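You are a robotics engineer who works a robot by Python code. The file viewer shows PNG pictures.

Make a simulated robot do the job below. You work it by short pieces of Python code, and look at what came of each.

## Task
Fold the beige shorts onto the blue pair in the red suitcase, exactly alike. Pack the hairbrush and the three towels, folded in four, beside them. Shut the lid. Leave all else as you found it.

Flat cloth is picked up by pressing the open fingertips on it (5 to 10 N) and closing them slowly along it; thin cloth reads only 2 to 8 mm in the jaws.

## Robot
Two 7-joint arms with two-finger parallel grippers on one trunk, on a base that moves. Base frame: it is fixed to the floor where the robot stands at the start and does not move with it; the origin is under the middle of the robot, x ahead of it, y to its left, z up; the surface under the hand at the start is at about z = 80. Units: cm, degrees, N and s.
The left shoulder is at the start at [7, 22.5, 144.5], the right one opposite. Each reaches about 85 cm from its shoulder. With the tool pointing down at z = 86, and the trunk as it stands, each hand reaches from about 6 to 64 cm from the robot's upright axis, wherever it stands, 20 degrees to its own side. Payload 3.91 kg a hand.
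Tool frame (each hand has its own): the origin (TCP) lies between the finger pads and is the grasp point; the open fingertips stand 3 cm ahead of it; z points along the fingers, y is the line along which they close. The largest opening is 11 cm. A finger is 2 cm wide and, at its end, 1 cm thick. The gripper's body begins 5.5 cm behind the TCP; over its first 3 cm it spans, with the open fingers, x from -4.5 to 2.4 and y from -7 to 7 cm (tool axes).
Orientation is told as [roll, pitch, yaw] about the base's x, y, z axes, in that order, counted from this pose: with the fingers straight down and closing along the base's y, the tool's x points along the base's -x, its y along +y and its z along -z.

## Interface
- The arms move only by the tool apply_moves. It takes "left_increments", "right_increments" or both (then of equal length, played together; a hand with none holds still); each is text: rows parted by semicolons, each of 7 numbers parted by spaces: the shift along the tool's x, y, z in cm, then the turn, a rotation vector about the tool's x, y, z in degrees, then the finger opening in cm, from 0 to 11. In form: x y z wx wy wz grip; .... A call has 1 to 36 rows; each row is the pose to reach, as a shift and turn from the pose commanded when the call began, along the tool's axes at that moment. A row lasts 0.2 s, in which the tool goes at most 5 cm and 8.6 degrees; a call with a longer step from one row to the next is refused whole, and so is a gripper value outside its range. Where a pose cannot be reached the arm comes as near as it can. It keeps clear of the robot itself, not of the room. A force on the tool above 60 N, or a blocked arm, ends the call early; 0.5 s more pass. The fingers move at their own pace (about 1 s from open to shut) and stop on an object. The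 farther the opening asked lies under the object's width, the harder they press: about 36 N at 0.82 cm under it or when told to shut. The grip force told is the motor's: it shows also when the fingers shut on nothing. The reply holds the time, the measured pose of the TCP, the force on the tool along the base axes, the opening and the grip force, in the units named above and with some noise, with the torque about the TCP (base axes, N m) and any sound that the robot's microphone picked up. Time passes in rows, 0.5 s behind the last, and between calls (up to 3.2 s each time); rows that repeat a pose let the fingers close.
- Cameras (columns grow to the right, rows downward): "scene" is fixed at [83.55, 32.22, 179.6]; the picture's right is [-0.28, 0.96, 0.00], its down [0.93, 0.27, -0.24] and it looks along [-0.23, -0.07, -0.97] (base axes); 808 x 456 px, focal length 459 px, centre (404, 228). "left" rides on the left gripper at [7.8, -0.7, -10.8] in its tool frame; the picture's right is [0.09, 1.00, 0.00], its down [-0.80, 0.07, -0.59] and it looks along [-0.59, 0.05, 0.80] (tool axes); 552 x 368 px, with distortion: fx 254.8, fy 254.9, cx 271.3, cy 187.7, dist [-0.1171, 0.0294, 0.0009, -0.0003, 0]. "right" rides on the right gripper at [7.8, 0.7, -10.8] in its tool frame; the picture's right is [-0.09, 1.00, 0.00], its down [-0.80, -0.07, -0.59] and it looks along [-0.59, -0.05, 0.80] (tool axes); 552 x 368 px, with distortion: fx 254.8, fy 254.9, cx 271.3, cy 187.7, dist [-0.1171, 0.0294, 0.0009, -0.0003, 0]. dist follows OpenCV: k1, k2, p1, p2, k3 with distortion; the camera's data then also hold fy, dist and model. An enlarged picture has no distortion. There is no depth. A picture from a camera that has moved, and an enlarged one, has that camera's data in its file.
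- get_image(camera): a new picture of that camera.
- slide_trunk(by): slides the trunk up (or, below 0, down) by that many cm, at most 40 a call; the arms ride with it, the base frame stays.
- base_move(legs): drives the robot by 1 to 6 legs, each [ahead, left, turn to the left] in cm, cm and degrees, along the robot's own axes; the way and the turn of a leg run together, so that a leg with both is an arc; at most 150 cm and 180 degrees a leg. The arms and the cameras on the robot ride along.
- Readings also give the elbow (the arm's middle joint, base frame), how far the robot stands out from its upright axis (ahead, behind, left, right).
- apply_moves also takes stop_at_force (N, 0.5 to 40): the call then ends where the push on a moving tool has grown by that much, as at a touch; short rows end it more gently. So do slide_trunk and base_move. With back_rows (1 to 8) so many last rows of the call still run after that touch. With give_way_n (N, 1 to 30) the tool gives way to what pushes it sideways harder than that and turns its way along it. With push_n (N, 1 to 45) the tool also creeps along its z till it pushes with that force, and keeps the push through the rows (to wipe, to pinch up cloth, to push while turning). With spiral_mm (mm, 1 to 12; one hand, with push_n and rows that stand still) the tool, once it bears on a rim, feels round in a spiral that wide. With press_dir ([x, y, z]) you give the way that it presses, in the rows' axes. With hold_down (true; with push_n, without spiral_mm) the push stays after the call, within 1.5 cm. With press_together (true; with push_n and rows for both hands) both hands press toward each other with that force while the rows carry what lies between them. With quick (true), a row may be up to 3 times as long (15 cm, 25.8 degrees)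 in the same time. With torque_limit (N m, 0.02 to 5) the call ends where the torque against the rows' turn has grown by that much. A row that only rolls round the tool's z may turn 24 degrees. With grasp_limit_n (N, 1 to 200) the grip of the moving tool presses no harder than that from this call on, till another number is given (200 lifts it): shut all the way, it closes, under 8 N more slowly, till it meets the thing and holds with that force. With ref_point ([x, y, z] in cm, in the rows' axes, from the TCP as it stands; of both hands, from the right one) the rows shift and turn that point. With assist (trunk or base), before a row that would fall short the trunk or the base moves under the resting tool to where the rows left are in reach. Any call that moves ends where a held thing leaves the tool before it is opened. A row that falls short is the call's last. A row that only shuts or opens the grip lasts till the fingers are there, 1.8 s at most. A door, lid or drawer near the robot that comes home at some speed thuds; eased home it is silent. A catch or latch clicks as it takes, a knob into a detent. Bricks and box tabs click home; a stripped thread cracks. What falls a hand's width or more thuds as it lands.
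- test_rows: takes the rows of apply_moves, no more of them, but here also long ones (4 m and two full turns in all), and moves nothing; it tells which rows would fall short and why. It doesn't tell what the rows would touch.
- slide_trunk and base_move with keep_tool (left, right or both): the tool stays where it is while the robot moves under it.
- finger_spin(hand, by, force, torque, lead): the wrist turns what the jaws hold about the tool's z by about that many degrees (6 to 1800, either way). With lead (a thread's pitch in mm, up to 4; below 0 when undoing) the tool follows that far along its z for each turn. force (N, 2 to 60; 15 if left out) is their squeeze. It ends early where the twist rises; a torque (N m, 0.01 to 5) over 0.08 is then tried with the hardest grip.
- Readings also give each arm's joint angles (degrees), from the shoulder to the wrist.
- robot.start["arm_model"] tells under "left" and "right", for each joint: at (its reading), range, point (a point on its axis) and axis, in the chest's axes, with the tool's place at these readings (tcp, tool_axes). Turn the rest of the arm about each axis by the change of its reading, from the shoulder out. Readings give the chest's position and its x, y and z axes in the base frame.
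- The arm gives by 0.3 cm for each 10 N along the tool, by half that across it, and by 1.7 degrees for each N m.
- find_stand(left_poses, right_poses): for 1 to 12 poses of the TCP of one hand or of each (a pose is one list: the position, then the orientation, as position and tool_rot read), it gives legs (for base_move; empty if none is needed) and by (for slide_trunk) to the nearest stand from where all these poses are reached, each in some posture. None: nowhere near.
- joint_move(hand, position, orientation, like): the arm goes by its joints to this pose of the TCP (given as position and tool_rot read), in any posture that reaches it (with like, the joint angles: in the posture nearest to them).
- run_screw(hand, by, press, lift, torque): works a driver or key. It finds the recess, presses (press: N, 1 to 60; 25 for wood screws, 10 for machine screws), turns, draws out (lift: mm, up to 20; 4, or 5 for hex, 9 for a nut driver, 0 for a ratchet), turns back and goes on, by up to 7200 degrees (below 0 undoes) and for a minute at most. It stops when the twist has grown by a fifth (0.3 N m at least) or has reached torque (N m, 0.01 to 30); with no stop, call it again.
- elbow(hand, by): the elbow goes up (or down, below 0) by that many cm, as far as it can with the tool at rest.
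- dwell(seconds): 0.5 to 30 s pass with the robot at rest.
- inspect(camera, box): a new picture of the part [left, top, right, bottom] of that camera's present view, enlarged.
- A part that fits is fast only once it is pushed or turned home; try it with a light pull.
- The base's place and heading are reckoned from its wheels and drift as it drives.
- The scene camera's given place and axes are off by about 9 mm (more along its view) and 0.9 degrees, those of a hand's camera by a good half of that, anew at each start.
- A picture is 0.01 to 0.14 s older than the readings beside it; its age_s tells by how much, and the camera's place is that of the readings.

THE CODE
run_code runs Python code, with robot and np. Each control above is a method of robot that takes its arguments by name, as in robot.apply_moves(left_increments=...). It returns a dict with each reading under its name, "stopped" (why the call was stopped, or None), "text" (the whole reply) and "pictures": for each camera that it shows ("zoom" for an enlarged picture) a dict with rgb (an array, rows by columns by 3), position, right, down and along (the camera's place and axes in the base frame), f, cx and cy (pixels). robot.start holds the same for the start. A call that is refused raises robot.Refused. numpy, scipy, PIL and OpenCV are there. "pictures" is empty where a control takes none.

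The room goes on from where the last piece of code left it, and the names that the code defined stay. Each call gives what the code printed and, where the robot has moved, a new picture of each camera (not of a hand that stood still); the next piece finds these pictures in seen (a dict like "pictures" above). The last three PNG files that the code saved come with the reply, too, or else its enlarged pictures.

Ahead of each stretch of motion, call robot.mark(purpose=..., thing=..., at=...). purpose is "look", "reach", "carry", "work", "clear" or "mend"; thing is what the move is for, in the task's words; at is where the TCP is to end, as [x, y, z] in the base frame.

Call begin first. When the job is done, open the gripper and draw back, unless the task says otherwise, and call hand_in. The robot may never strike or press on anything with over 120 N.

Request:
begin()

```text
The code runs in /workdir/runs/start0.
time: 0.0
left_position: [40.22, 35.46, 98.28]
left_tool_rot: [0.0, 0.0, 0.0]
left_ft_force: [0.0, 0.0, 0.0]
left_torque: [0.0, 0.0, 0.0]
left_grip_width: 11.02
left_grip_force: 0.1
left_joint angles: [-4.9, -0.8, 19.4, 102.8, 6.2, -97.8, -25.5]
left_elbow: [6.3, 22.7, 114.4]
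right_position: [37.05, -6.1, 102.64]
right_tool_rot: [-0.1, 0.1, 0.0]
right_ft_force: [0.0, 0.0, 0.0]
right_torque: [0.0, 0.0, 0.0]
right_grip_width: 11.02
right_grip_force: 0.0
right_joint angles: [-5.6, 3.1, -28.7, 111.2, 0.1, -104.8, 28.7]
right_elbow: [5.8, -23.2, 114.5]
trunk travel left (down, up): [-94.0, 0.0]
robot x, y, heading: [0.04, 0.04, 0.0]
stands out: [45.0, 26.0, 42.0, 30.0]
chest position: [0.35, 0.11, 144.48]
chest axes: [[1.0, 0.0, -0.0024], [0.0, 1.0, -0.0008], [0.0024, 0.0008, 1.0]]
at 0 s; pictures: scene, right, left
```

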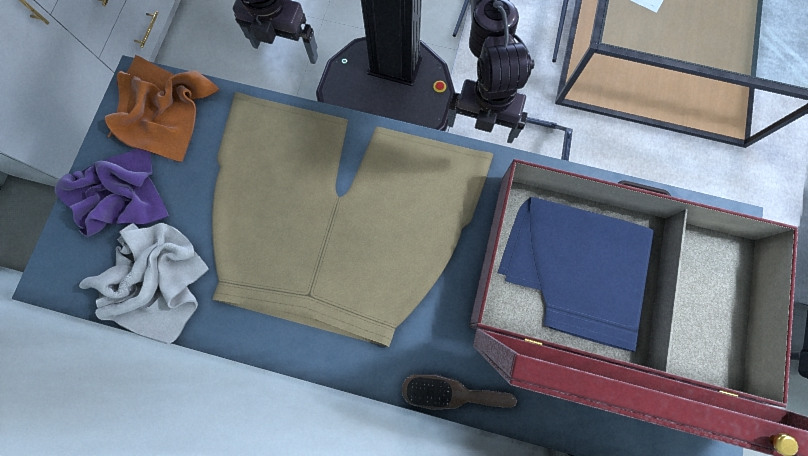

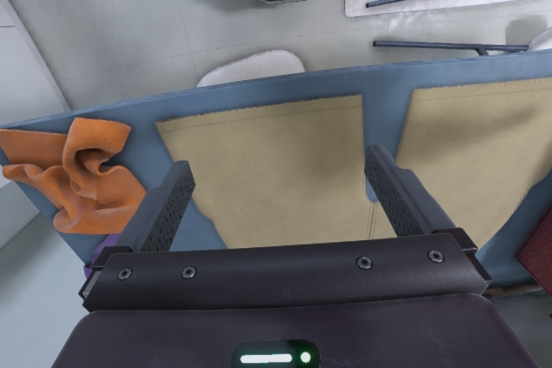

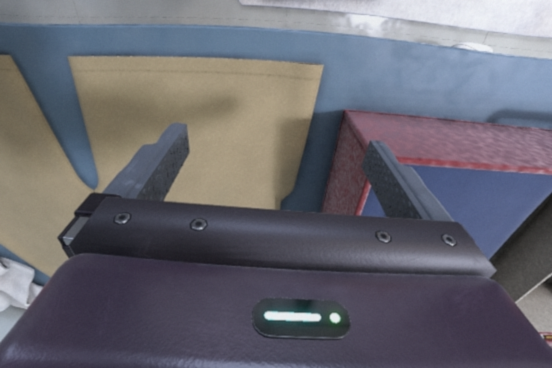

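```python
import numpy as np, cv2
from PIL import Image
print(robot.start.keys())
sp=robot.start['pictures']['scene']
print({k:(v if k!='rgb' else v.shape) for k,v in sp.items()})
print({k:(v if k!='rgb' else v.shape) for k,v in robot.start['pictures']['left'].items()})
print(robot.start['arm_model'])
r=robot.inspect(camera='scene',box=[460,140,700,380])
z=r['pictures']['zoom']; print({k:(v if k!='rgb' else v.shape) for k,v in z.items()})
r=robot.inspect(camera='scene',box=[30,40,250,350])
r=robot.inspect(camera='scene',box=[190,70,510,360])
```

```text
dict_keys(['stopped', 'text', 'time', 'left_position', 'left_tool_rot', 'left_ft_force', 'left_torque', 'left_grip_width', 'left_grip_force', 'left_joint angles', 'left_elbow', 'right_position', 'right_tool_rot', 'right_ft_force', 'right_torque', 'right_grip_width', 'right_grip_force', 'right_joint angles', 'right_elbow', 'trunk travel left (down, up)', 'robot x, y, heading', 'stands out', 'chest position', 'chest axes', 'pictures', 'arm_model'])
{'position': array([ 83.55,  32.22, 179.6 ]), 'right': array([-0.2826,  0.9592,  0.    ]), 'down': array([ 0.9315,  0.2744, -0.2387]), 'along': array([-0.229 , -0.0674, -0.9711]), 'f': 458.9, 'cx': 404.0, 'cy': 228.0, 'age_s': 0.111, 'rgb': (456, 808, 3)}
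{'position': array([ 32.52,  34.84, 108.97]), 'right': array([-0.0875,  0.9961, -0.    ]), 'down': array([0.8007, 0.0703, 0.595 ]), 'along': array([ 0.5927,  0.052 , -0.8037]), 'f': 254.8, 'cx': 271.3, 'cy': 187.7, 'fy': 254.9, 'dist': array([-0.1171,  0.0294,  0.0009, -0.0003,  0.    ]), 'model': 'radial', 'age_s': 0.12, 'rgb': (368, 552, 3)}
{'left': {'at': [-4.86, -0.8, 19.37, 102.77, 6.17, -97.85, -25.49], 'range': [[-66.0, 170.0], [-23.0, 147.0], [-147.0, 147.0], [2.0, 144.0], [-84.0, 84.0], [-115.0, 115.0], [-172.0, 172.0]], 'point': [[6.65, 15.39, 0.05], [6.65, 22.39, 0.05], [5.91, 22.27, -8.92], [6.06, 22.66, -30.01], [32.95, 32.08, -27.99], [39.66, 35.27, -26.93], [39.68, 35.28, -32.43]], 'axis': [[0.0, -1.0, -0.0008], [0.9966, 0.0001, -0.0823], [0.0823, 0.0132, 0.9965], [0.3316, -0.9433, -0.0149], [-0.1275, -0.0605, 0.99], [0.4302, -0.9028, 0.0003], [-0.0043, -0.0017, 1.0]], 'slides': [False, False, False, False, False, False, False], 'tcp': [39.74, 35.31, -45.93], 'tool_axes': [[-1.0, 0.0003, -0.0043], [0.0003, 1.0, 0.0017], [0.0043, 0.0017, -1.0]]}, 'right': {'at': [-5.57, 3.14, -28.66, 111.22, 0.07, -104.8, 28.74], 'range': [[-66.0, 170.0], [-23.0, 147.0], [-147.0, 147.0], [2.0, 144.0], [-84.0, 84.0], [-115.0, 115.0], [-172.0, 172.0]], 'point': [[6.65, -15.61, 0.02], [6.65, -22.61, 0.02], [5.8, -23.1, -8.93], [5.56, -23.27, -30.02], [30.13, -9.75, -24.59], [36.48, -6.26, -22.65], [36.5, -6.26, -28.15]], 'axis': [[0.0, -1.0, -0.0008], [-0.9955, -0.0001, 0.0946], [-0.0944, -0.054, -0.9941], [0.482, -0.8762, 0.0018], [0.2273, 0.123, -0.966], [0.481, -0.8767, 0.0015], [0.0035, 0.0002, -1.0]], 'slides': [False, False, False, False, False, False, False], 'tcp': [36.55, -6.26, -41.65], 'tool_axes': [[-1.0, -0.0001, -0.0035], [-0.0001, 1.0, 0.0002], [0.0035, 0.0002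, -1.0]]}}
{'position': array([ 83.55,  32.22, 179.6 ]), 'right': array([-0.2826,  0.9592,  0.    ]), 'down': array([ 0.9315,  0.2744, -0.2387]), 'along': array([-0.229 , -0.0674, -0.9711]), 'f': 871.9, 'cx': 69.6, 'cy': 167.2, 'age_s': 0.111, 'rgb': (456, 808, 3)}
at 0 s; pictures: 002_zoom.png, 003_zoom.png, 004_zoom.png
```

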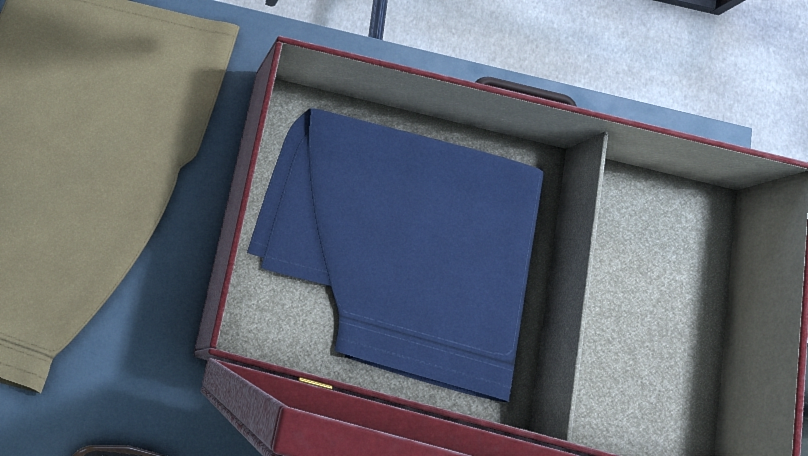

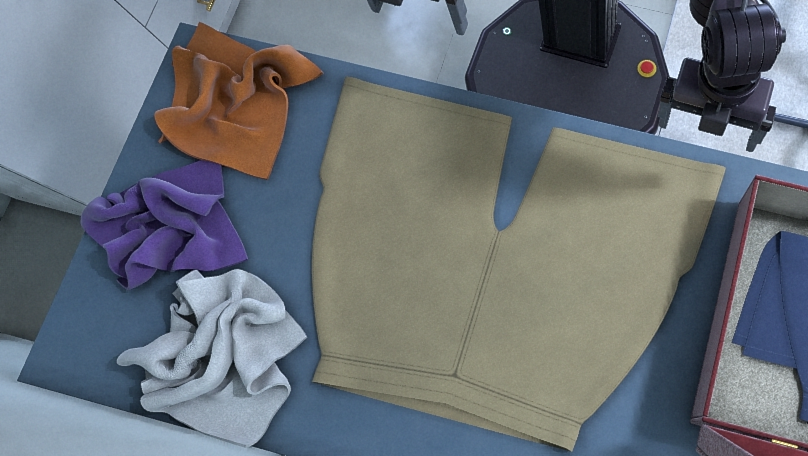

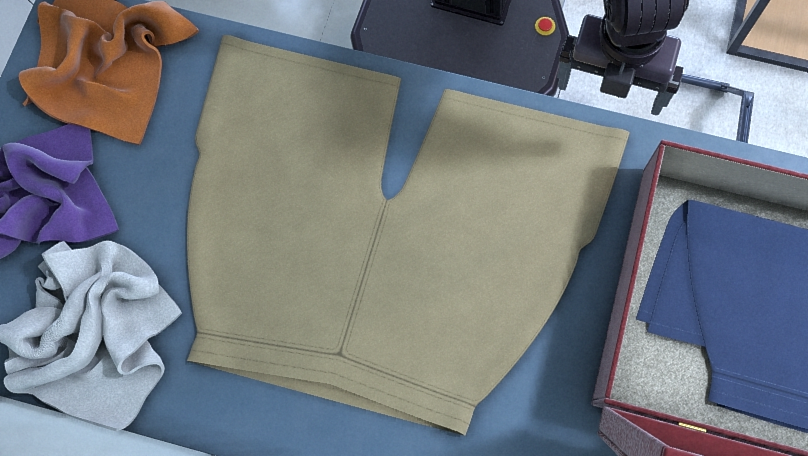

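```python
def proj(p, P):
    P=np.asarray(P,float); d=P-p['position']
    x=d@p['right']; y=d@p['down']; z=d@p['along']
    xn=x/z; yn=y/z
    if 'dist' in p and p.get('dist') is not None:
        k1,k2,p1,p2,k3=p['dist']; r2=xn*xn+yn*yn
        rad=1+k1*r2+k2*r2*r2+k3*r2**3
        xd=xn*rad+2*p1*xn*yn+p2*(r2+2*xn*xn); yd=yn*rad+p1*(r2+2*yn*yn)+2*p2*xn*yn
        bad=(r2>3.5)|(z<=0)
        xn=np.where(bad,-99,xd); yn=np.where(bad,-99,yd)
    return np.stack([p['f']*xn+p['cx'], p.get('fy',p['f'])*yn+p['cy']],-1)
def ray(p,u,v):
    xn=(u-p['cx'])/p['f']; yn=(v-p['cy'])/p.get('fy',p['f'])
    if 'dist' in p and p.get('dist') is not None:
        K=np.array([[p['f'],0,p['cx']],[0,p.get('fy',p['f']),p['cy']],[0,0,1]])
        q=cv2.undistortPointsIter(np.array([[[u,v]]],float),K,np.array(p['dist']),None,None,(3,50,1e-9))[0,0]; xn,yn=q
    d=xn*p['right']+yn*p['down']+p['along']
    return d/np.linalg.norm(d)
def bp(p,u,v,z=80.0):
    d=ray(p,u,v); t=(z-p['position'][2])/d[2]
    return p['position']+t*d
def tri(obs):
    A=np.zeros((3,3)); b=np.zeros(3)
    for p,u,v in obs:
        d=ray(p,u,v); M=np.eye(3)-np.outer(d,d); A+=M; b+=M@p['position']
    X=np.linalg.solve(A,b)
    return X,[np.linalg.norm(np.cross(X-p['position'],ray(p,u,v))) for p,u,v in obs]
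def ortho(p,x0,x1,y0,y1,z=80.0,s=10,name=None,grid=5,marks=()):
    # picture: right = +y, down = +x (like the scene camera)
    xs=np.arange(x0,x1,1/s); ys=np.arange(y0,y1,1/s)
    X,Y=np.meshgrid(xs,ys,indexing='ij')
    uv=proj(p,np.stack([X,Y,np.full_like(X,z)],-1)).astype(np.float32)
    im=cv2.remap(np.ascontiguousarray(p['rgb']),uv[...,0],uv[...,1],cv2.INTER_CUBIC)
    if name:
        o=im.copy()
        if grid:
            for x in np.arange(np.ceil(x0/grid)*grid,x1,grid):
                for y in np.arange(np.ceil(y0/grid)*grid,y1,grid):
                    cv2.drawMarker(o,(int(round((y-y0)*s)),int(round((x-x0)*s))),(255,255,0),cv2.MARKER_CROSS,5,1)
                cv2.putText(o,'%g'%x,(0,int((x-x0)*s)+4),0,0.4,(255,40,40),1)
            for y in np.arange(np.ceil(y0/grid)*grid,y1,grid):
                cv2.putText(o,'%g'%y,(int((y-y0)*s)-8,10),0,0.4,(255,40,40),1)
        for m in marks:
            cv2.circle(o,(int(round((m[1]-y0)*s)),int(round((m[0]-x0)*s))),4,(255,0,0),1)
        Image.fromarray(o).save(name)
    return im
def zoomxy(x0,x1,y0,y1,z=80.0,cam='scene'):
    p=robot.get_image(camera=cam)['pictures'][cam] if cam!='scene' else sp
    uv=proj(p,np.array([[x0,y0,z],[x0,y1,z],[x1,y0,z],[x1,y1,z]]))
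    H,W=p['rgb'].shape[:2]
    l,t=np.maximum(uv.min(0),0); r,b=np.minimum(uv.max(0),[W,H])
    return robot.inspect(camera=cam,box=[int(l),int(t),int(r),int(b)])['pictures']['zoom']
def top(x0,x1,y0,y1,z=80.0,s=None,name='top.png',grid=5,marks=()):
    p=zoomxy(x0,x1,y0,y1,z)
    if s is None: s=min(1000/(y1-y0),900/(x1-x0))
    ortho(p,x0,x1,y0,y1,z,s,name,grid,marks)
    return p
ortho(sp,20,115,-65,125,80,7,'all.png',10)
ps=top(28,90,-25,52,name='shorts.png')
pb=top(28,90,42,112,z=81.5,name='case.png')
```

```text
at 0 s; pictures: all.png, shorts.png, case.png
```

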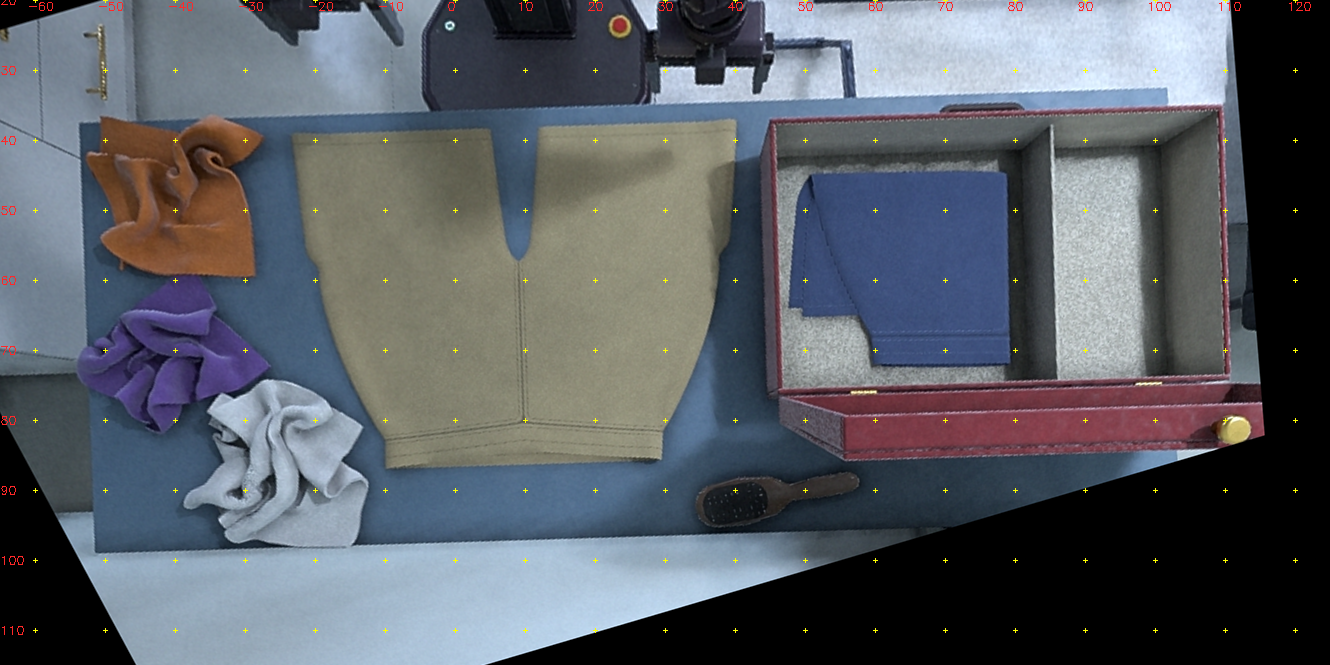

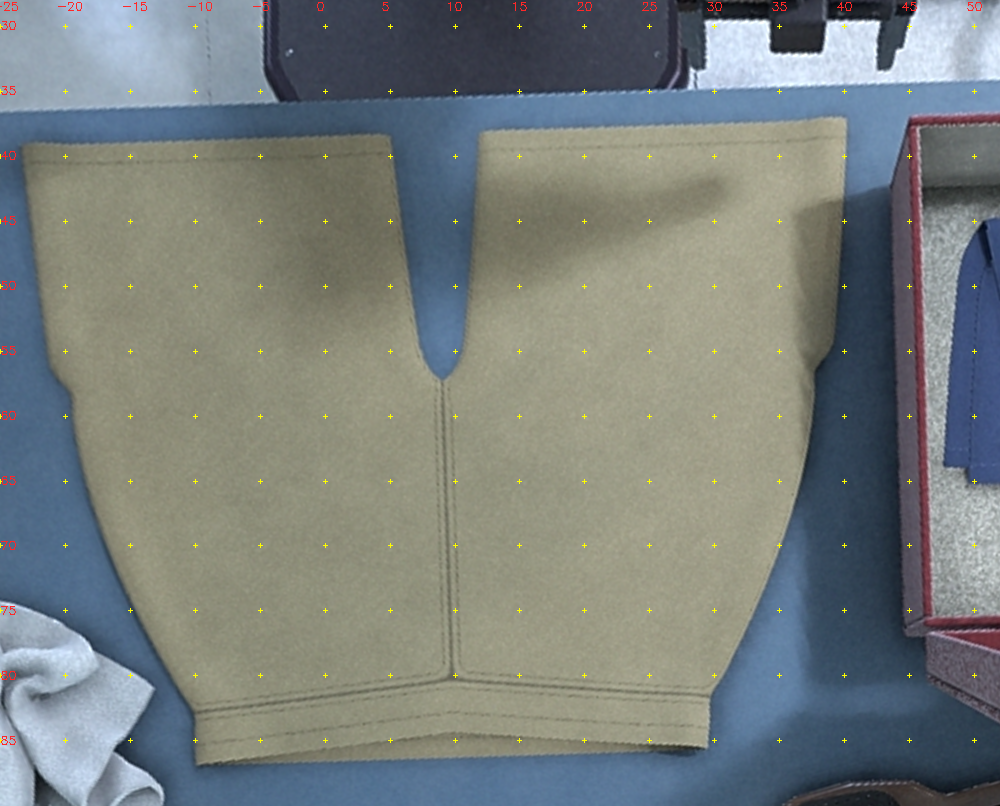

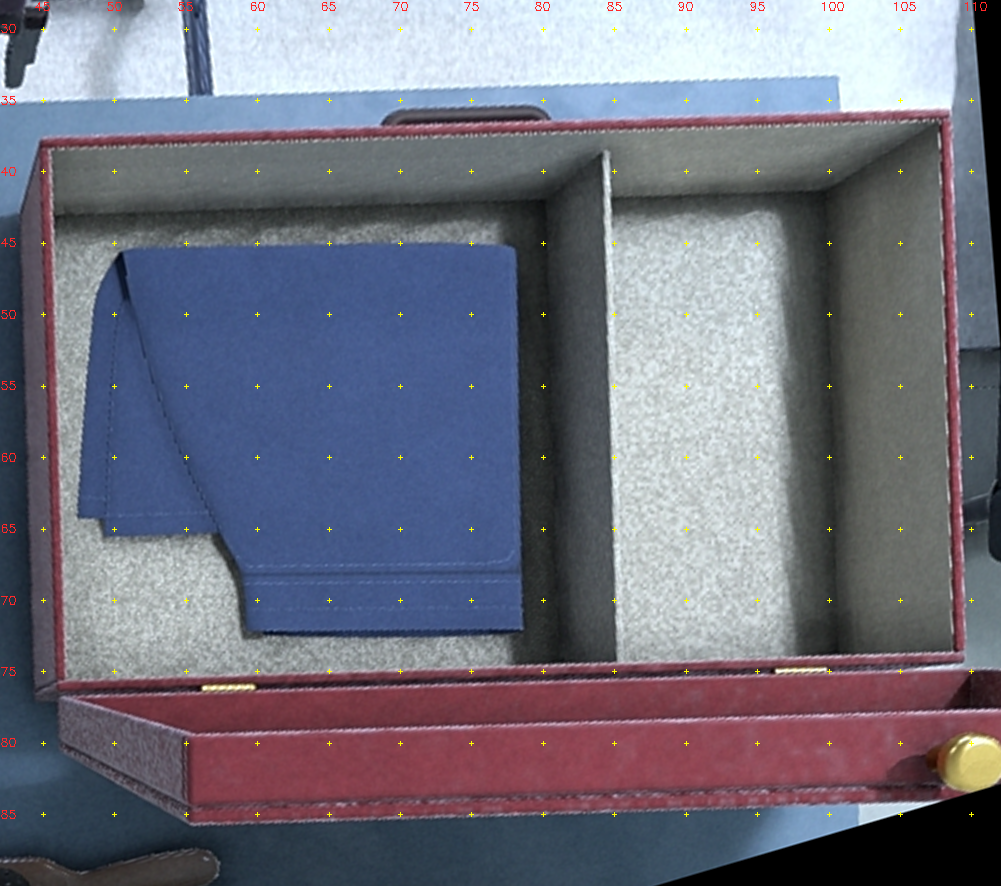

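```python
import time
def zs(cam,box,name,gain=1.0):
    z=robot.inspect(camera=cam,box=box)['pictures']['zoom']
    im=z['rgb']
    if gain!=1: im=(255*(im/255.)**(1/gain)).astype(np.uint8)
    Image.fromarray(im).save(name); return z
z1=zs('scene',[490,185,660,355],'a.png',1.5)
z2=zs('scene',[440,0,808,210],'b.png',1.2)
z3=zs('right',[140,0,552,130],'c.png')
for n,(u,v) in dict(side_corner_floor=(557,103),side_corner2_floor=(745,146),bar=(569,130),bar0=(525,120),leg=(556,62),leg2=(455,36),cab=(182,0),cab2=(152,62)).items():
    print(n,bp(sp,u,v,0).round(1))
```

```text
side_corner_floor [-30.8  67.4   0. ]
side_corner2_floor [-33.6 147.6   0. ]
bar [-19.8  74.9   0. ]
bar0 [-19.1  56.    0. ]
leg [-50.3  62.9   0. ]
leg2 [-50.5  16.6   0. ]
cab [ -33.4 -108.5    0. ]
cab2 [   0.2 -108.5    0. ]
at 0 s; pictures: a.png, b.png, c.png
```

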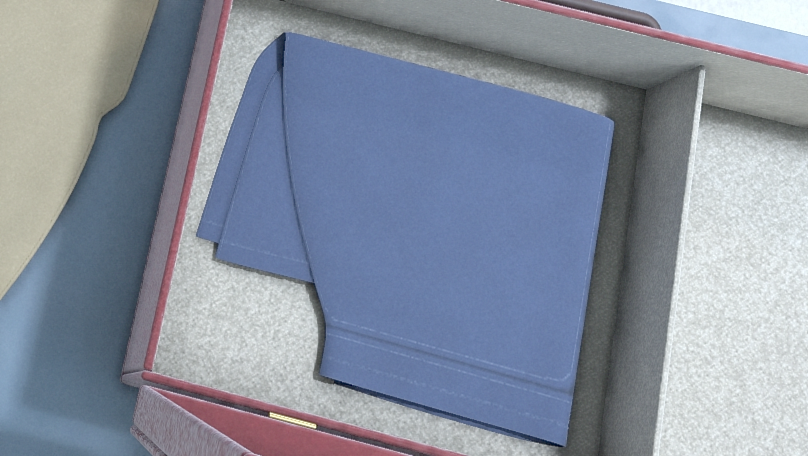

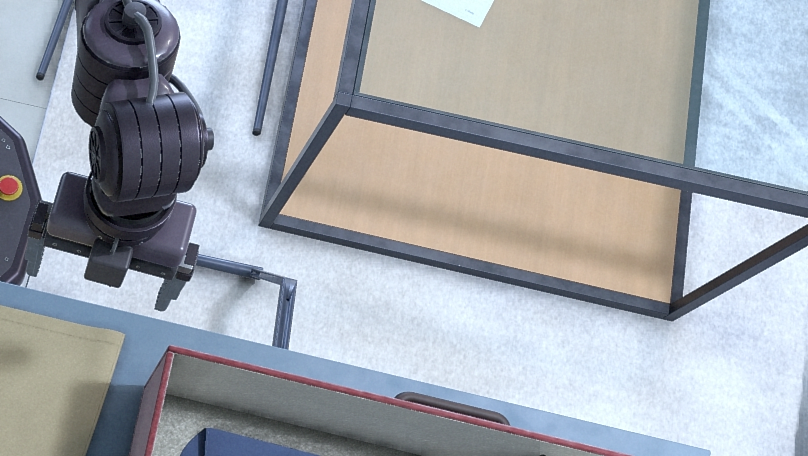

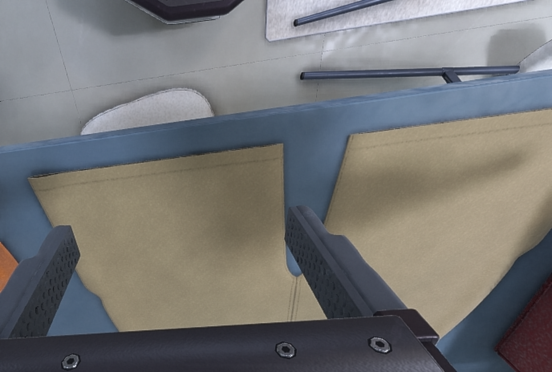

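```python
pl=robot.get_image(camera='left')['pictures']['left']; pr=robot.get_image(camera='right')['pictures']['right']
a=ortho(sp,-110,70,-130,170,0,3,'a.png',20)
b=ortho(pl,-60,120,-130,170,0,3,'b.png',20)
c=ortho(pr,-60,120,-130,170,0,3,'c.png',20)
```

```text
at 0 s; pictures: a.png, b.png, c.png
```

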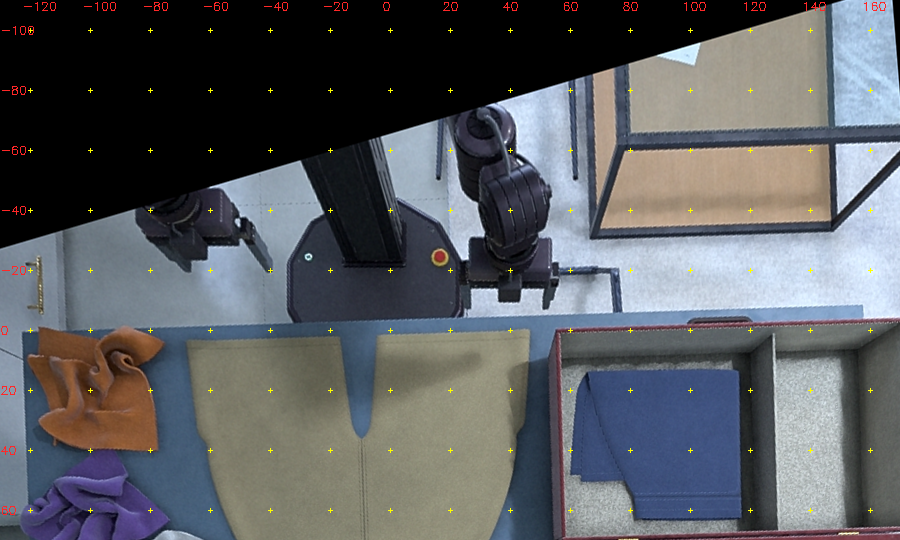

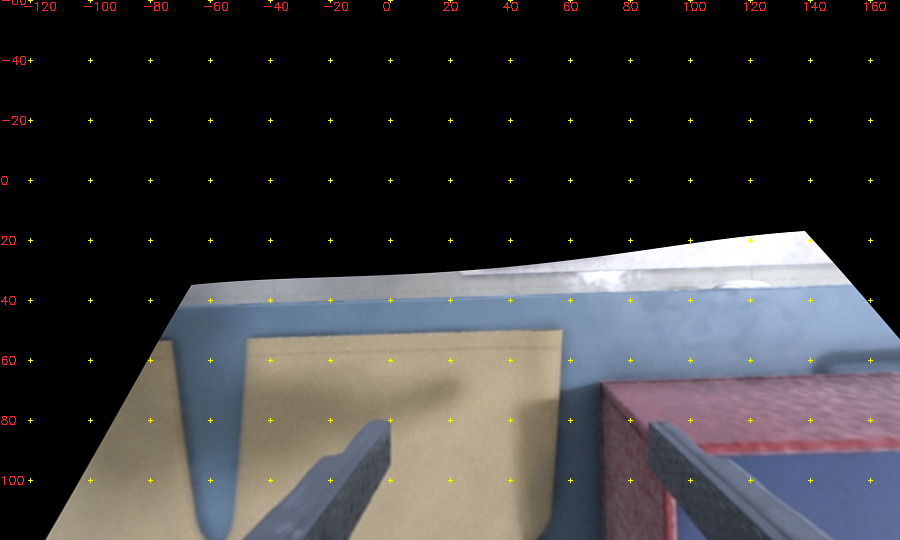

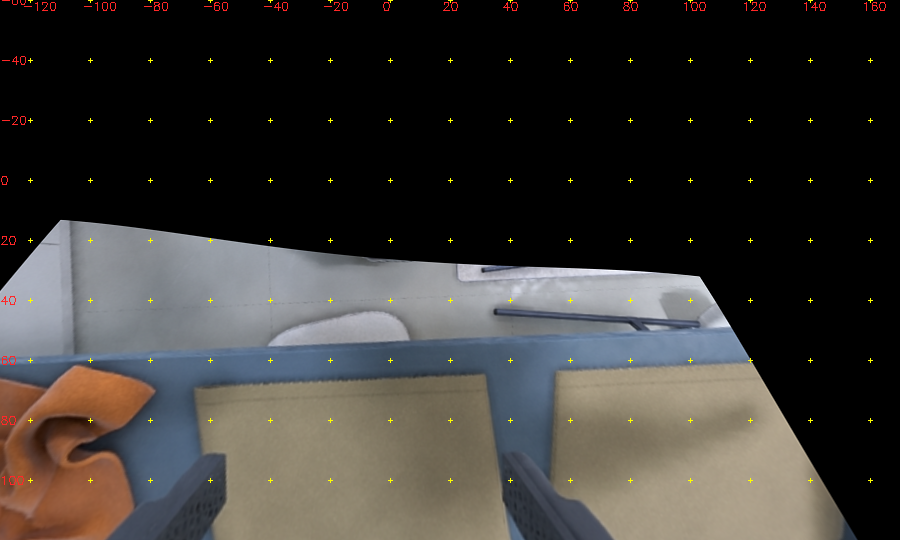

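```python
z1=zs('scene',[490,90,610,170],'a.png',1.3)
z2=zs('right',[330,0,552,100],'b.png',1.2)
z3=zs('left',[230,0,552,130],'c.png')
```

```text
at 0 s; pictures: a.png, b.png, c.png
```

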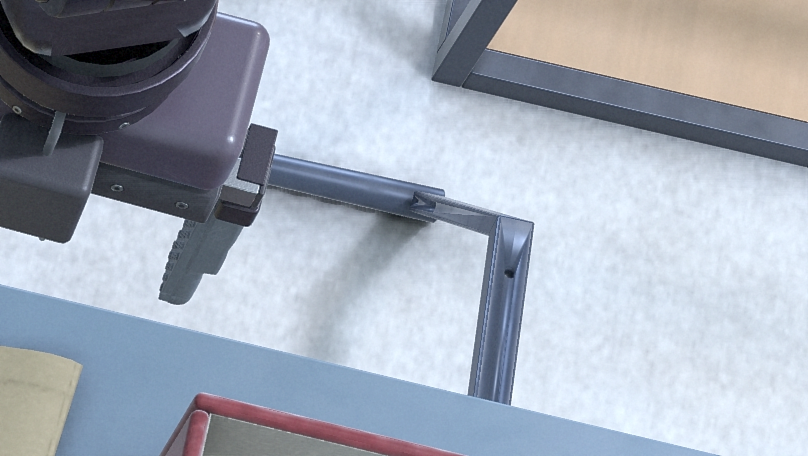

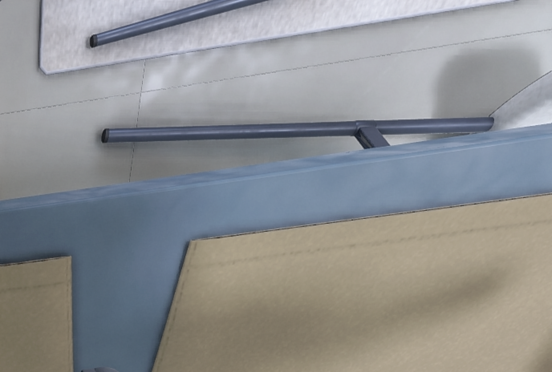

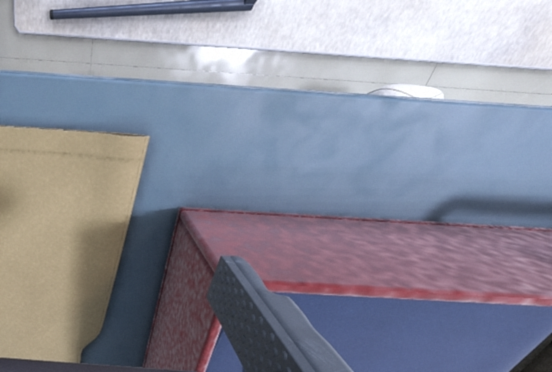

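```python
a=ortho(pl,30,70,-55,75,80,10,'a.png',5)
b=ortho(pr,30,70,-55,75,80,10,'b.png',5)
c=ortho(sp,30,70,-55,75,80,10,'c.png',5)
```

```text
at 0 s; pictures: a.png, b.png, c.png
```

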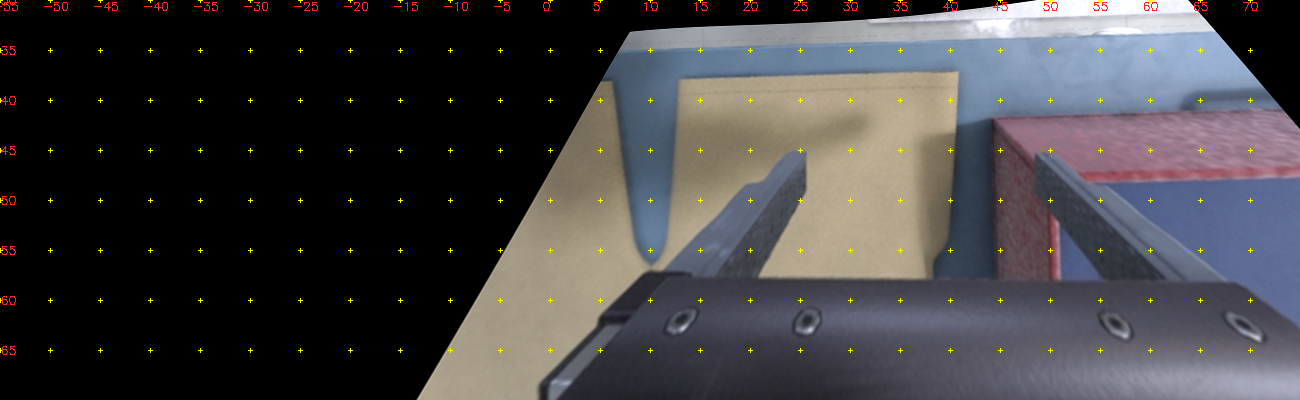

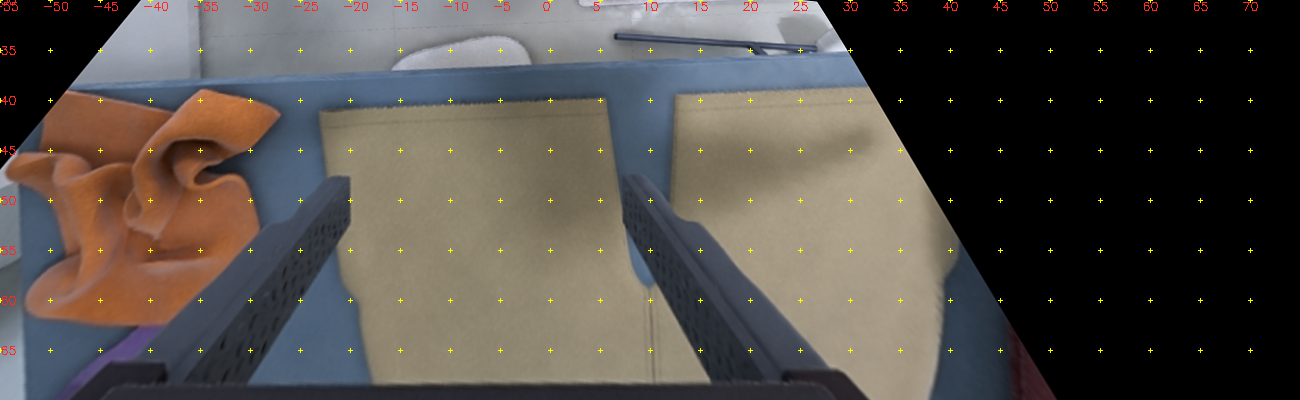

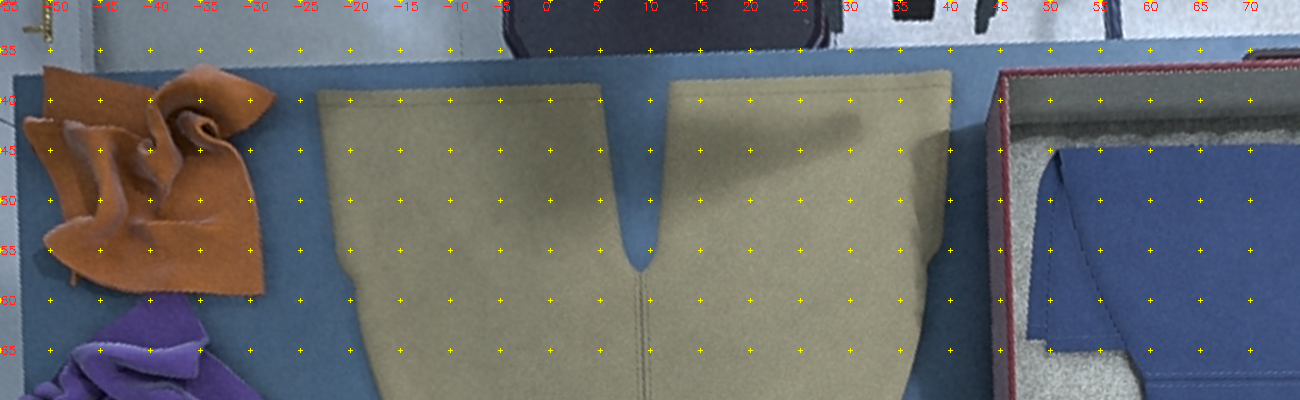

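```python
z1=zs('scene',[440,290,640,410],'a.png',1.5)
z2=zs('scene',[640,360,808,456],'b.png',1.4)
z3=zs('scene',[620,170,808,280],'c.png',1.4)
```

```text
at 0 s; pictures: a.png, b.png, c.png
```

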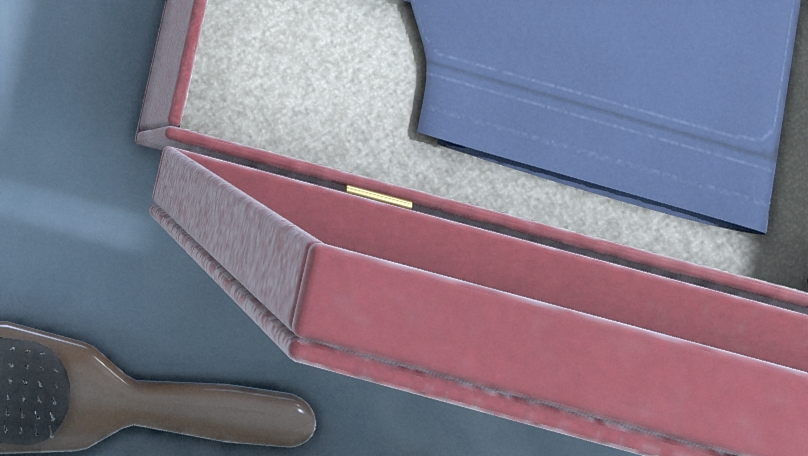

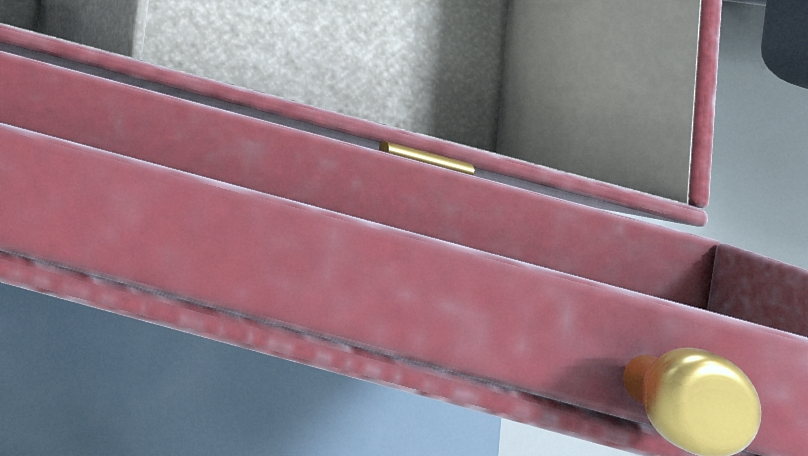

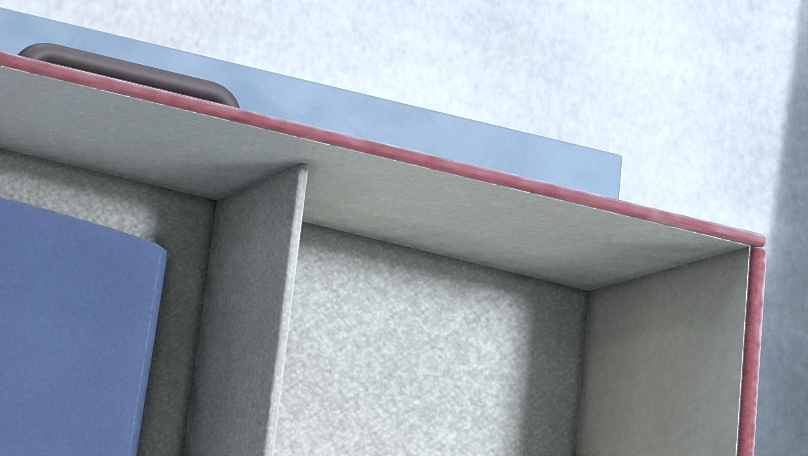

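```python
def vert(p,bot,topp,zb):
    B=bp(p,*bot,zb); d=ray(p,*topp); 
    t=((B-p['position'])[:2]@d[:2])/(d[:2]@d[:2]); T=p['position']+t*d
    return B.round(2),T.round(2)
print('inner corner',vert(z3,(589,290),(749,245),81))
print('divider',vert(z3,(216,201),(303,164),81))
print('outer corner',vert(z1,(135,141),(168,133),80.3))
for z in (90,91,92): print(z,'rim',bp(z1,168,133,z).round(1),bp(z2,706,218,z).round(1),bp(z3,767,238,z).round(1),bp(sp,513,160,z).round(1),'hinge',bp(z1,379,196,z).round(1),bp(z2,428,158,z).round(1))
for z in (122,124,126,128,130): print(z,'lid top corner',bp(z1,310,243,z).round(1),bp(z1,290,355,z).round(1),'knob stem',bp(z2,645,380,z).round(1),'knob',bp(z2,708,408,z+3).round(1))
print('lid low',bp(z1,163,147,92).round(1),bp(z1,150,210,92).round(1))
top(33,64,-58,-22,81,name='a.png');top(55,86,-58,-22,81,name='b.png');top(70,102,-44,-8,81,name='c.png');
```

```text
inner corner (array([ 41.08, 100.2 ,  81.  ]), array([ 41.11, 100.22,  91.26]))
divider (array([41.8 , 80.48, 81.  ]), array([41.92, 80.59, 88.67]))
outer corner (array([76.95, 44.66, 80.3 ]), array([76.9 , 44.64, 92.12]))
90 rim [76.7 44.9 90. ] [ 74.8 102.9  90. ] [ 39.9 102.   90. ] [42.  43.7 90. ] hinge [76.8 55.8 90. ] [75.7 92.3 90. ]
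91 rim [76.8 44.8 91. ] [ 74.9 102.1  91. ] [ 40.4 101.2  91. ] [42.4 43.6 91. ] hinge [76.8 55.5 91. ] [75.7 91.6 91. ]
92 rim [76.9 44.7 92. ] [ 75.  101.3  92. ] [ 40.9 100.4  92. ] [42.9 43.4 92. ] hinge [76.9 55.3 92. ] [75.8 90.9 92. ]
122 lid top corner [ 81.2  45.6 122. ] [ 84.7  45.7 122. ] knob stem [ 82.1  76.5 122. ] knob [ 82.4  75.7 125. ]
124 lid top corner [ 81.3  45.1 124. ] [ 84.7  45.3 124. ] knob stem [ 82.2  75.  124. ] knob [ 82.5  74.1 127. ]
126 lid top corner [ 81.4  44.7 126. ] [ 84.6  44.8 126. ] knob stem [ 82.2  73.5 126. ] knob [ 82.5  72.5 129. ]
128 lid top corner [ 81.5  44.2 128. ] [ 84.6  44.3 128. ] knob stem [ 82.3  71.9 128. ] knob [ 82.5  70.9 131. ]
130 lid top corner [ 81.5  43.7 130. ] [ 84.5  43.9 130. ] knob stem [ 82.3  70.4 130. ] knob [ 82.6  69.3 133. ]
lid low [77.6 44.6 92. ] [80.7 44.7 92. ]
at 0 s; pictures: a.png, b.png, c.png
```

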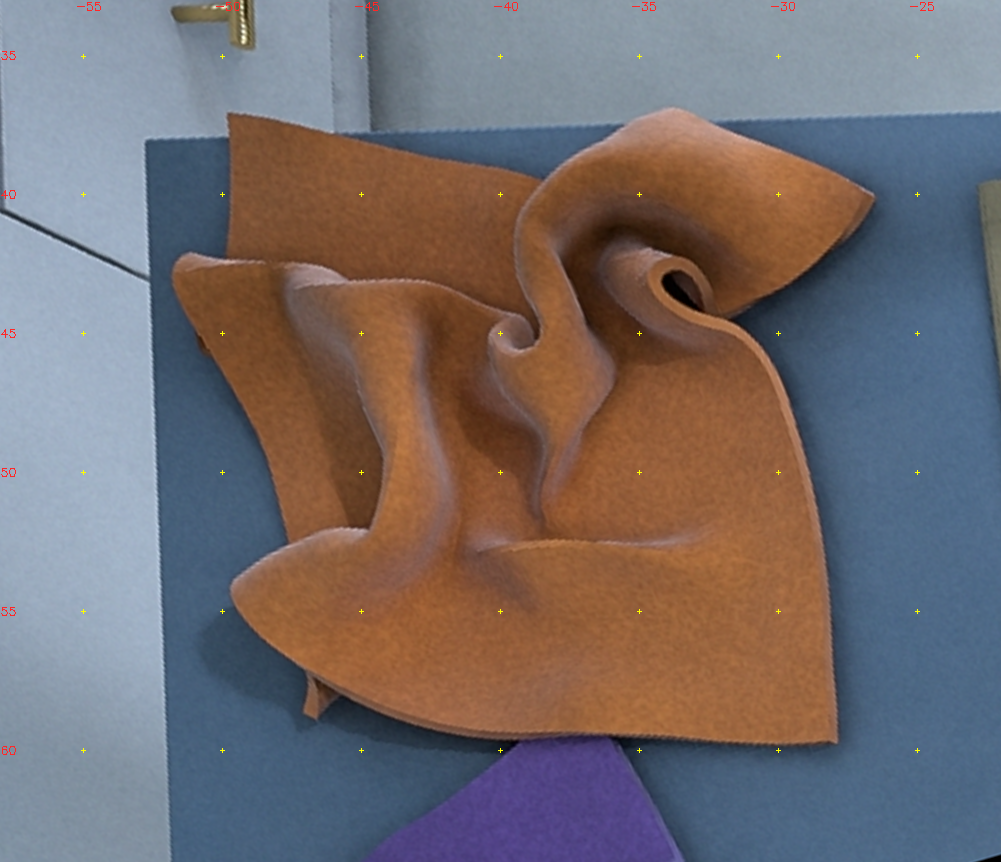

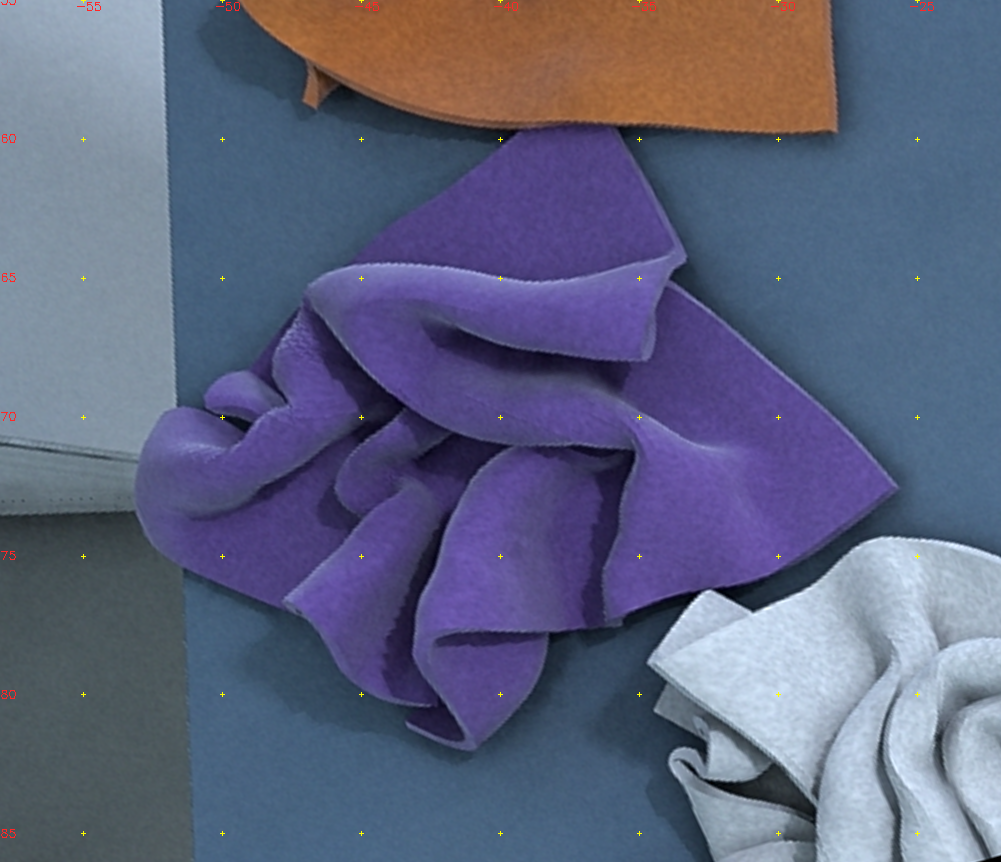

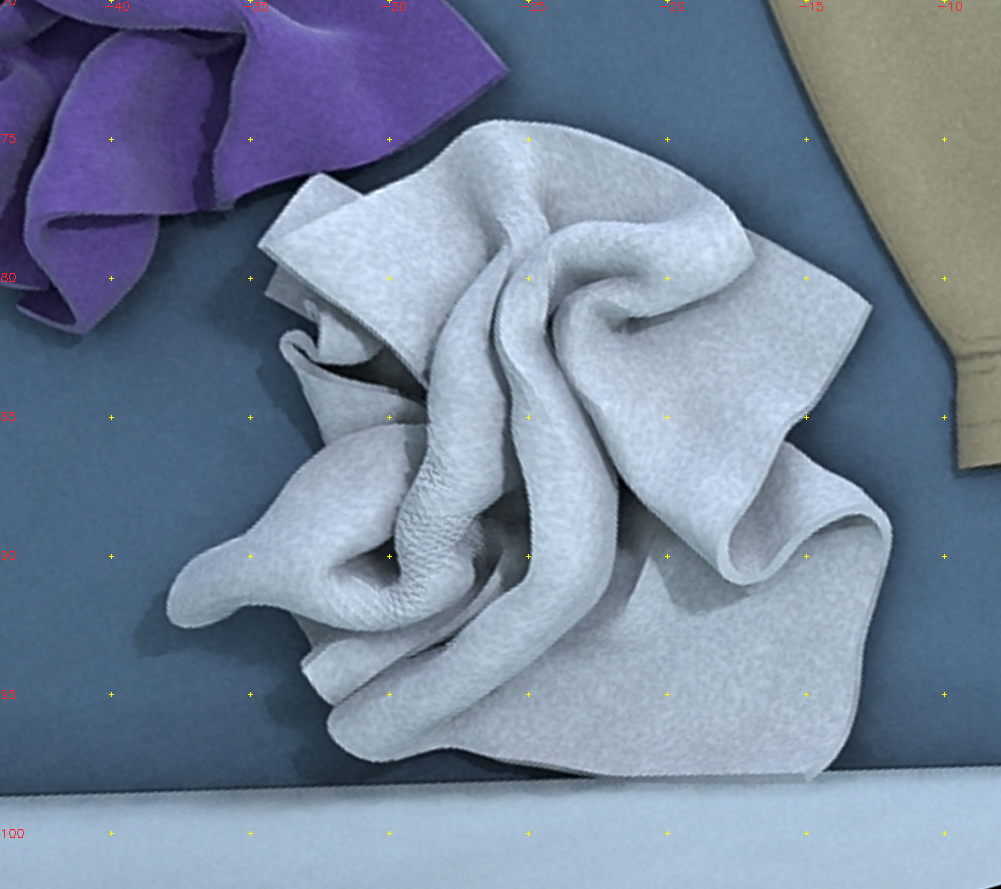

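```python
from scipy.spatial.transform import Rotation as Rot, Slerp
from scipy.optimize import least_squares
from scipy.interpolate import PchipInterpolator, CubicSpline
R0=np.diag([-1.,1,-1])
def RR(r=0,p=0,y=0): return Rot.from_euler('xyz',[r,p,y],degrees=True).as_matrix()@R0
def rpy(R): return Rot.from_matrix(R@R0).as_euler('xyz',degrees=True)
def Rtilt(yaw,tilt=0,az=0):
    # fingers down with this yaw, then leaned so that the fingers point by 'tilt' toward azimuth az
    a=np.radians(az); ax=np.array([np.sin(a),-np.cos(a),0])
    return Rot.from_rotvec(ax*np.radians(tilt)).as_matrix()@RR(0,0,yaw)
AM=robot.start['arm_model']
def fk(h,q,base=(0,0,0),cz=144.48):
    m=AM[h]; R=np.eye(3); t=np.zeros(3); pts=[]
    for i in range(7):
        a=np.array(m['axis'][i]); a=a/np.linalg.norm(a); p=np.array(m['point'][i])
        pts.append(R@p+t)
        Ri=Rot.from_rotvec(a*np.radians(q[i]-m['at'][i])).as_matrix()
        t=R@(p-Ri@p)+t; R=R@Ri
    pts.append(R@np.array(m['tcp'])+t); Rt=R@np.array(m['tool_axes']).T
    B=Rot.from_euler('z',base[2],degrees=True).as_matrix(); o=np.array([base[0],base[1],0])+B@np.array([0.3,0.07,cz])
    return np.array(pts)@B.T+o, B@Rt
def ik(h,P,R,base=(0,0,0),cz=144.48,q0=None,w=0.003):
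    m=AM[h]; q0=np.array(m['at'] if q0 is None else q0,float); lo,hi=np.array(m['range']).T
    def f(q):
        pts,Rt=fk(h,q,base,cz)
        return np.r_[pts[-1]-P,20*Rot.from_matrix(Rt@R.T).as_rotvec(),w*(q-q0)]
    s=least_squares(f,np.clip(q0,lo+3.1,hi-3.1),bounds=(lo+3,hi-3),max_nfev=60)
    return s.x,np.linalg.norm(f(s.x)[:6])
def segd(a,b,c,d):
    t=np.linspace(0,1,12)[:,None]; A=a+(b-a)*t; C=c+(d-c)*t
    return np.linalg.norm(A[:,None]-C[None],axis=2).min()
def caps(h,q,base,cz):
    p,R=fk(h,q,base,cz); T=p[-1]
    return [(p[1],p[3],5.5),(p[3],p[5],5),(p[5],T-8*R[:,2],5),(T-8*R[:,2]-5*R[:,1],T-8*R[:,2]+5*R[:,1],4),(T+R@[7.8,0,-11],T+R@[7.8,0,-12],3),(T-5*R[:,2],T+2*R[:,2],2)]
def armgap(ql,qr,base,cz):
    return min(segd(a,b,c,d)-r1-r2 for a,b,r1 in caps('left',ql,base,cz) for c,d,r2 in caps('right',qr,base,cz))
print(fk('left',AM['left']['at'])[0].round(1))
for h in ('left','right'):
    p=np.array(AM[h]['point']); print(np.linalg.norm(p[3]-p[1]),np.linalg.norm(p[4]-p[3]),np.linalg.norm(p[5]-p[4]),np.linalg.norm(np.array(AM[h]['tcp'])-p[5]))
for base in [(15,0,20),(15,-8,25),(18,-10,30),(18,-20,25)]:
  for cz in (130,120):
    out=[]
    qr=None;ql=None
    for (Pf,Pn) in [((82,27.5,82.6),(41,38,83)),((82,10,94),(42,9,100)),((83,-6,83),(42,-18,83.5))]:
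        qr,er=ik('right',np.array(Pf),Rtilt(0,30,0),base,cz,qr); ql,el=ik('left',np.array(Pn),RR(),base,cz,ql)
        out.append('%.1f %.1f gap %.0f'%(er,el,armgap(ql,qr,base,cz)))
    print(base,cz,out)
print(robot.find_stand(left_poses=[[41,38,83,0,0,0],[42,-18,83.5,0,0,0]],right_poses=[[82,27.5,82.6,0,-30,0],[83,-6,83,0,-30,0]]))
print(rpy(Rtilt(0,30,0)),Rtilt(0,30,0)[:,2])
```

```text
[[  7.   15.5 144.5]
 [  7.   22.5 144.5]
 [  6.2  22.3 135.6]
 [  6.4  22.7 114.5]
 [ 33.2  32.2 116.5]
 [ 40.   35.3 117.5]
 [ 40.   35.4 112. ]
 [ 40.   35.4  98.5]]
30.06700184587749 28.563769009008602 7.504918387297756 19.000210525149452
30.067013486543686 28.56501706633483 7.5010799222511935 19.00012894693086
(15, 0, 20) 130 ['3.7 0.0 gap 20', '0.0 3.6 gap 12', '0.0 1.2 gap 2']
(15, 0, 20) 120 ['0.6 0.1 gap 21', '0.0 8.7 gap 11', '0.0 2.0 gap -6']
(15, -8, 25) 130 ['6.7 0.0 gap 20', '0.0 3.6 gap 16', '0.0 0.0 gap 8']
(15, -8, 25) 120 ['3.7 0.1 gap 21', '0.0 8.7 gap 13', '0.0 0.0 gap -2']
(18, -10, 30) 130 ['5.0 0.0 gap 21', '0.0 3.4 gap 15', '0.0 0.0 gap 5']
(18, -10, 30) 120 ['1.9 0.1 gap 21', '0.0 9.0 gap 14', '0.0 0.0 gap -1']
(18, -20, 25) 130 ['13.3 0.0 gap 23', '0.0 3.3 gap 17', '0.0 0.0 gap 10']
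(18, -20, 25) 120 ['10.6 0.0 gap 22', '0.0 9.4 gap 16', '0.0 0.4 gap 9']
{'stopped': None, 'text': 'legs: None\nby: None', 'legs': None, 'by': None, 'pictures': {}}
[  0. -30.   0.] [ 0.5        0.        -0.8660254]
at 0 s; pictures: scene
```

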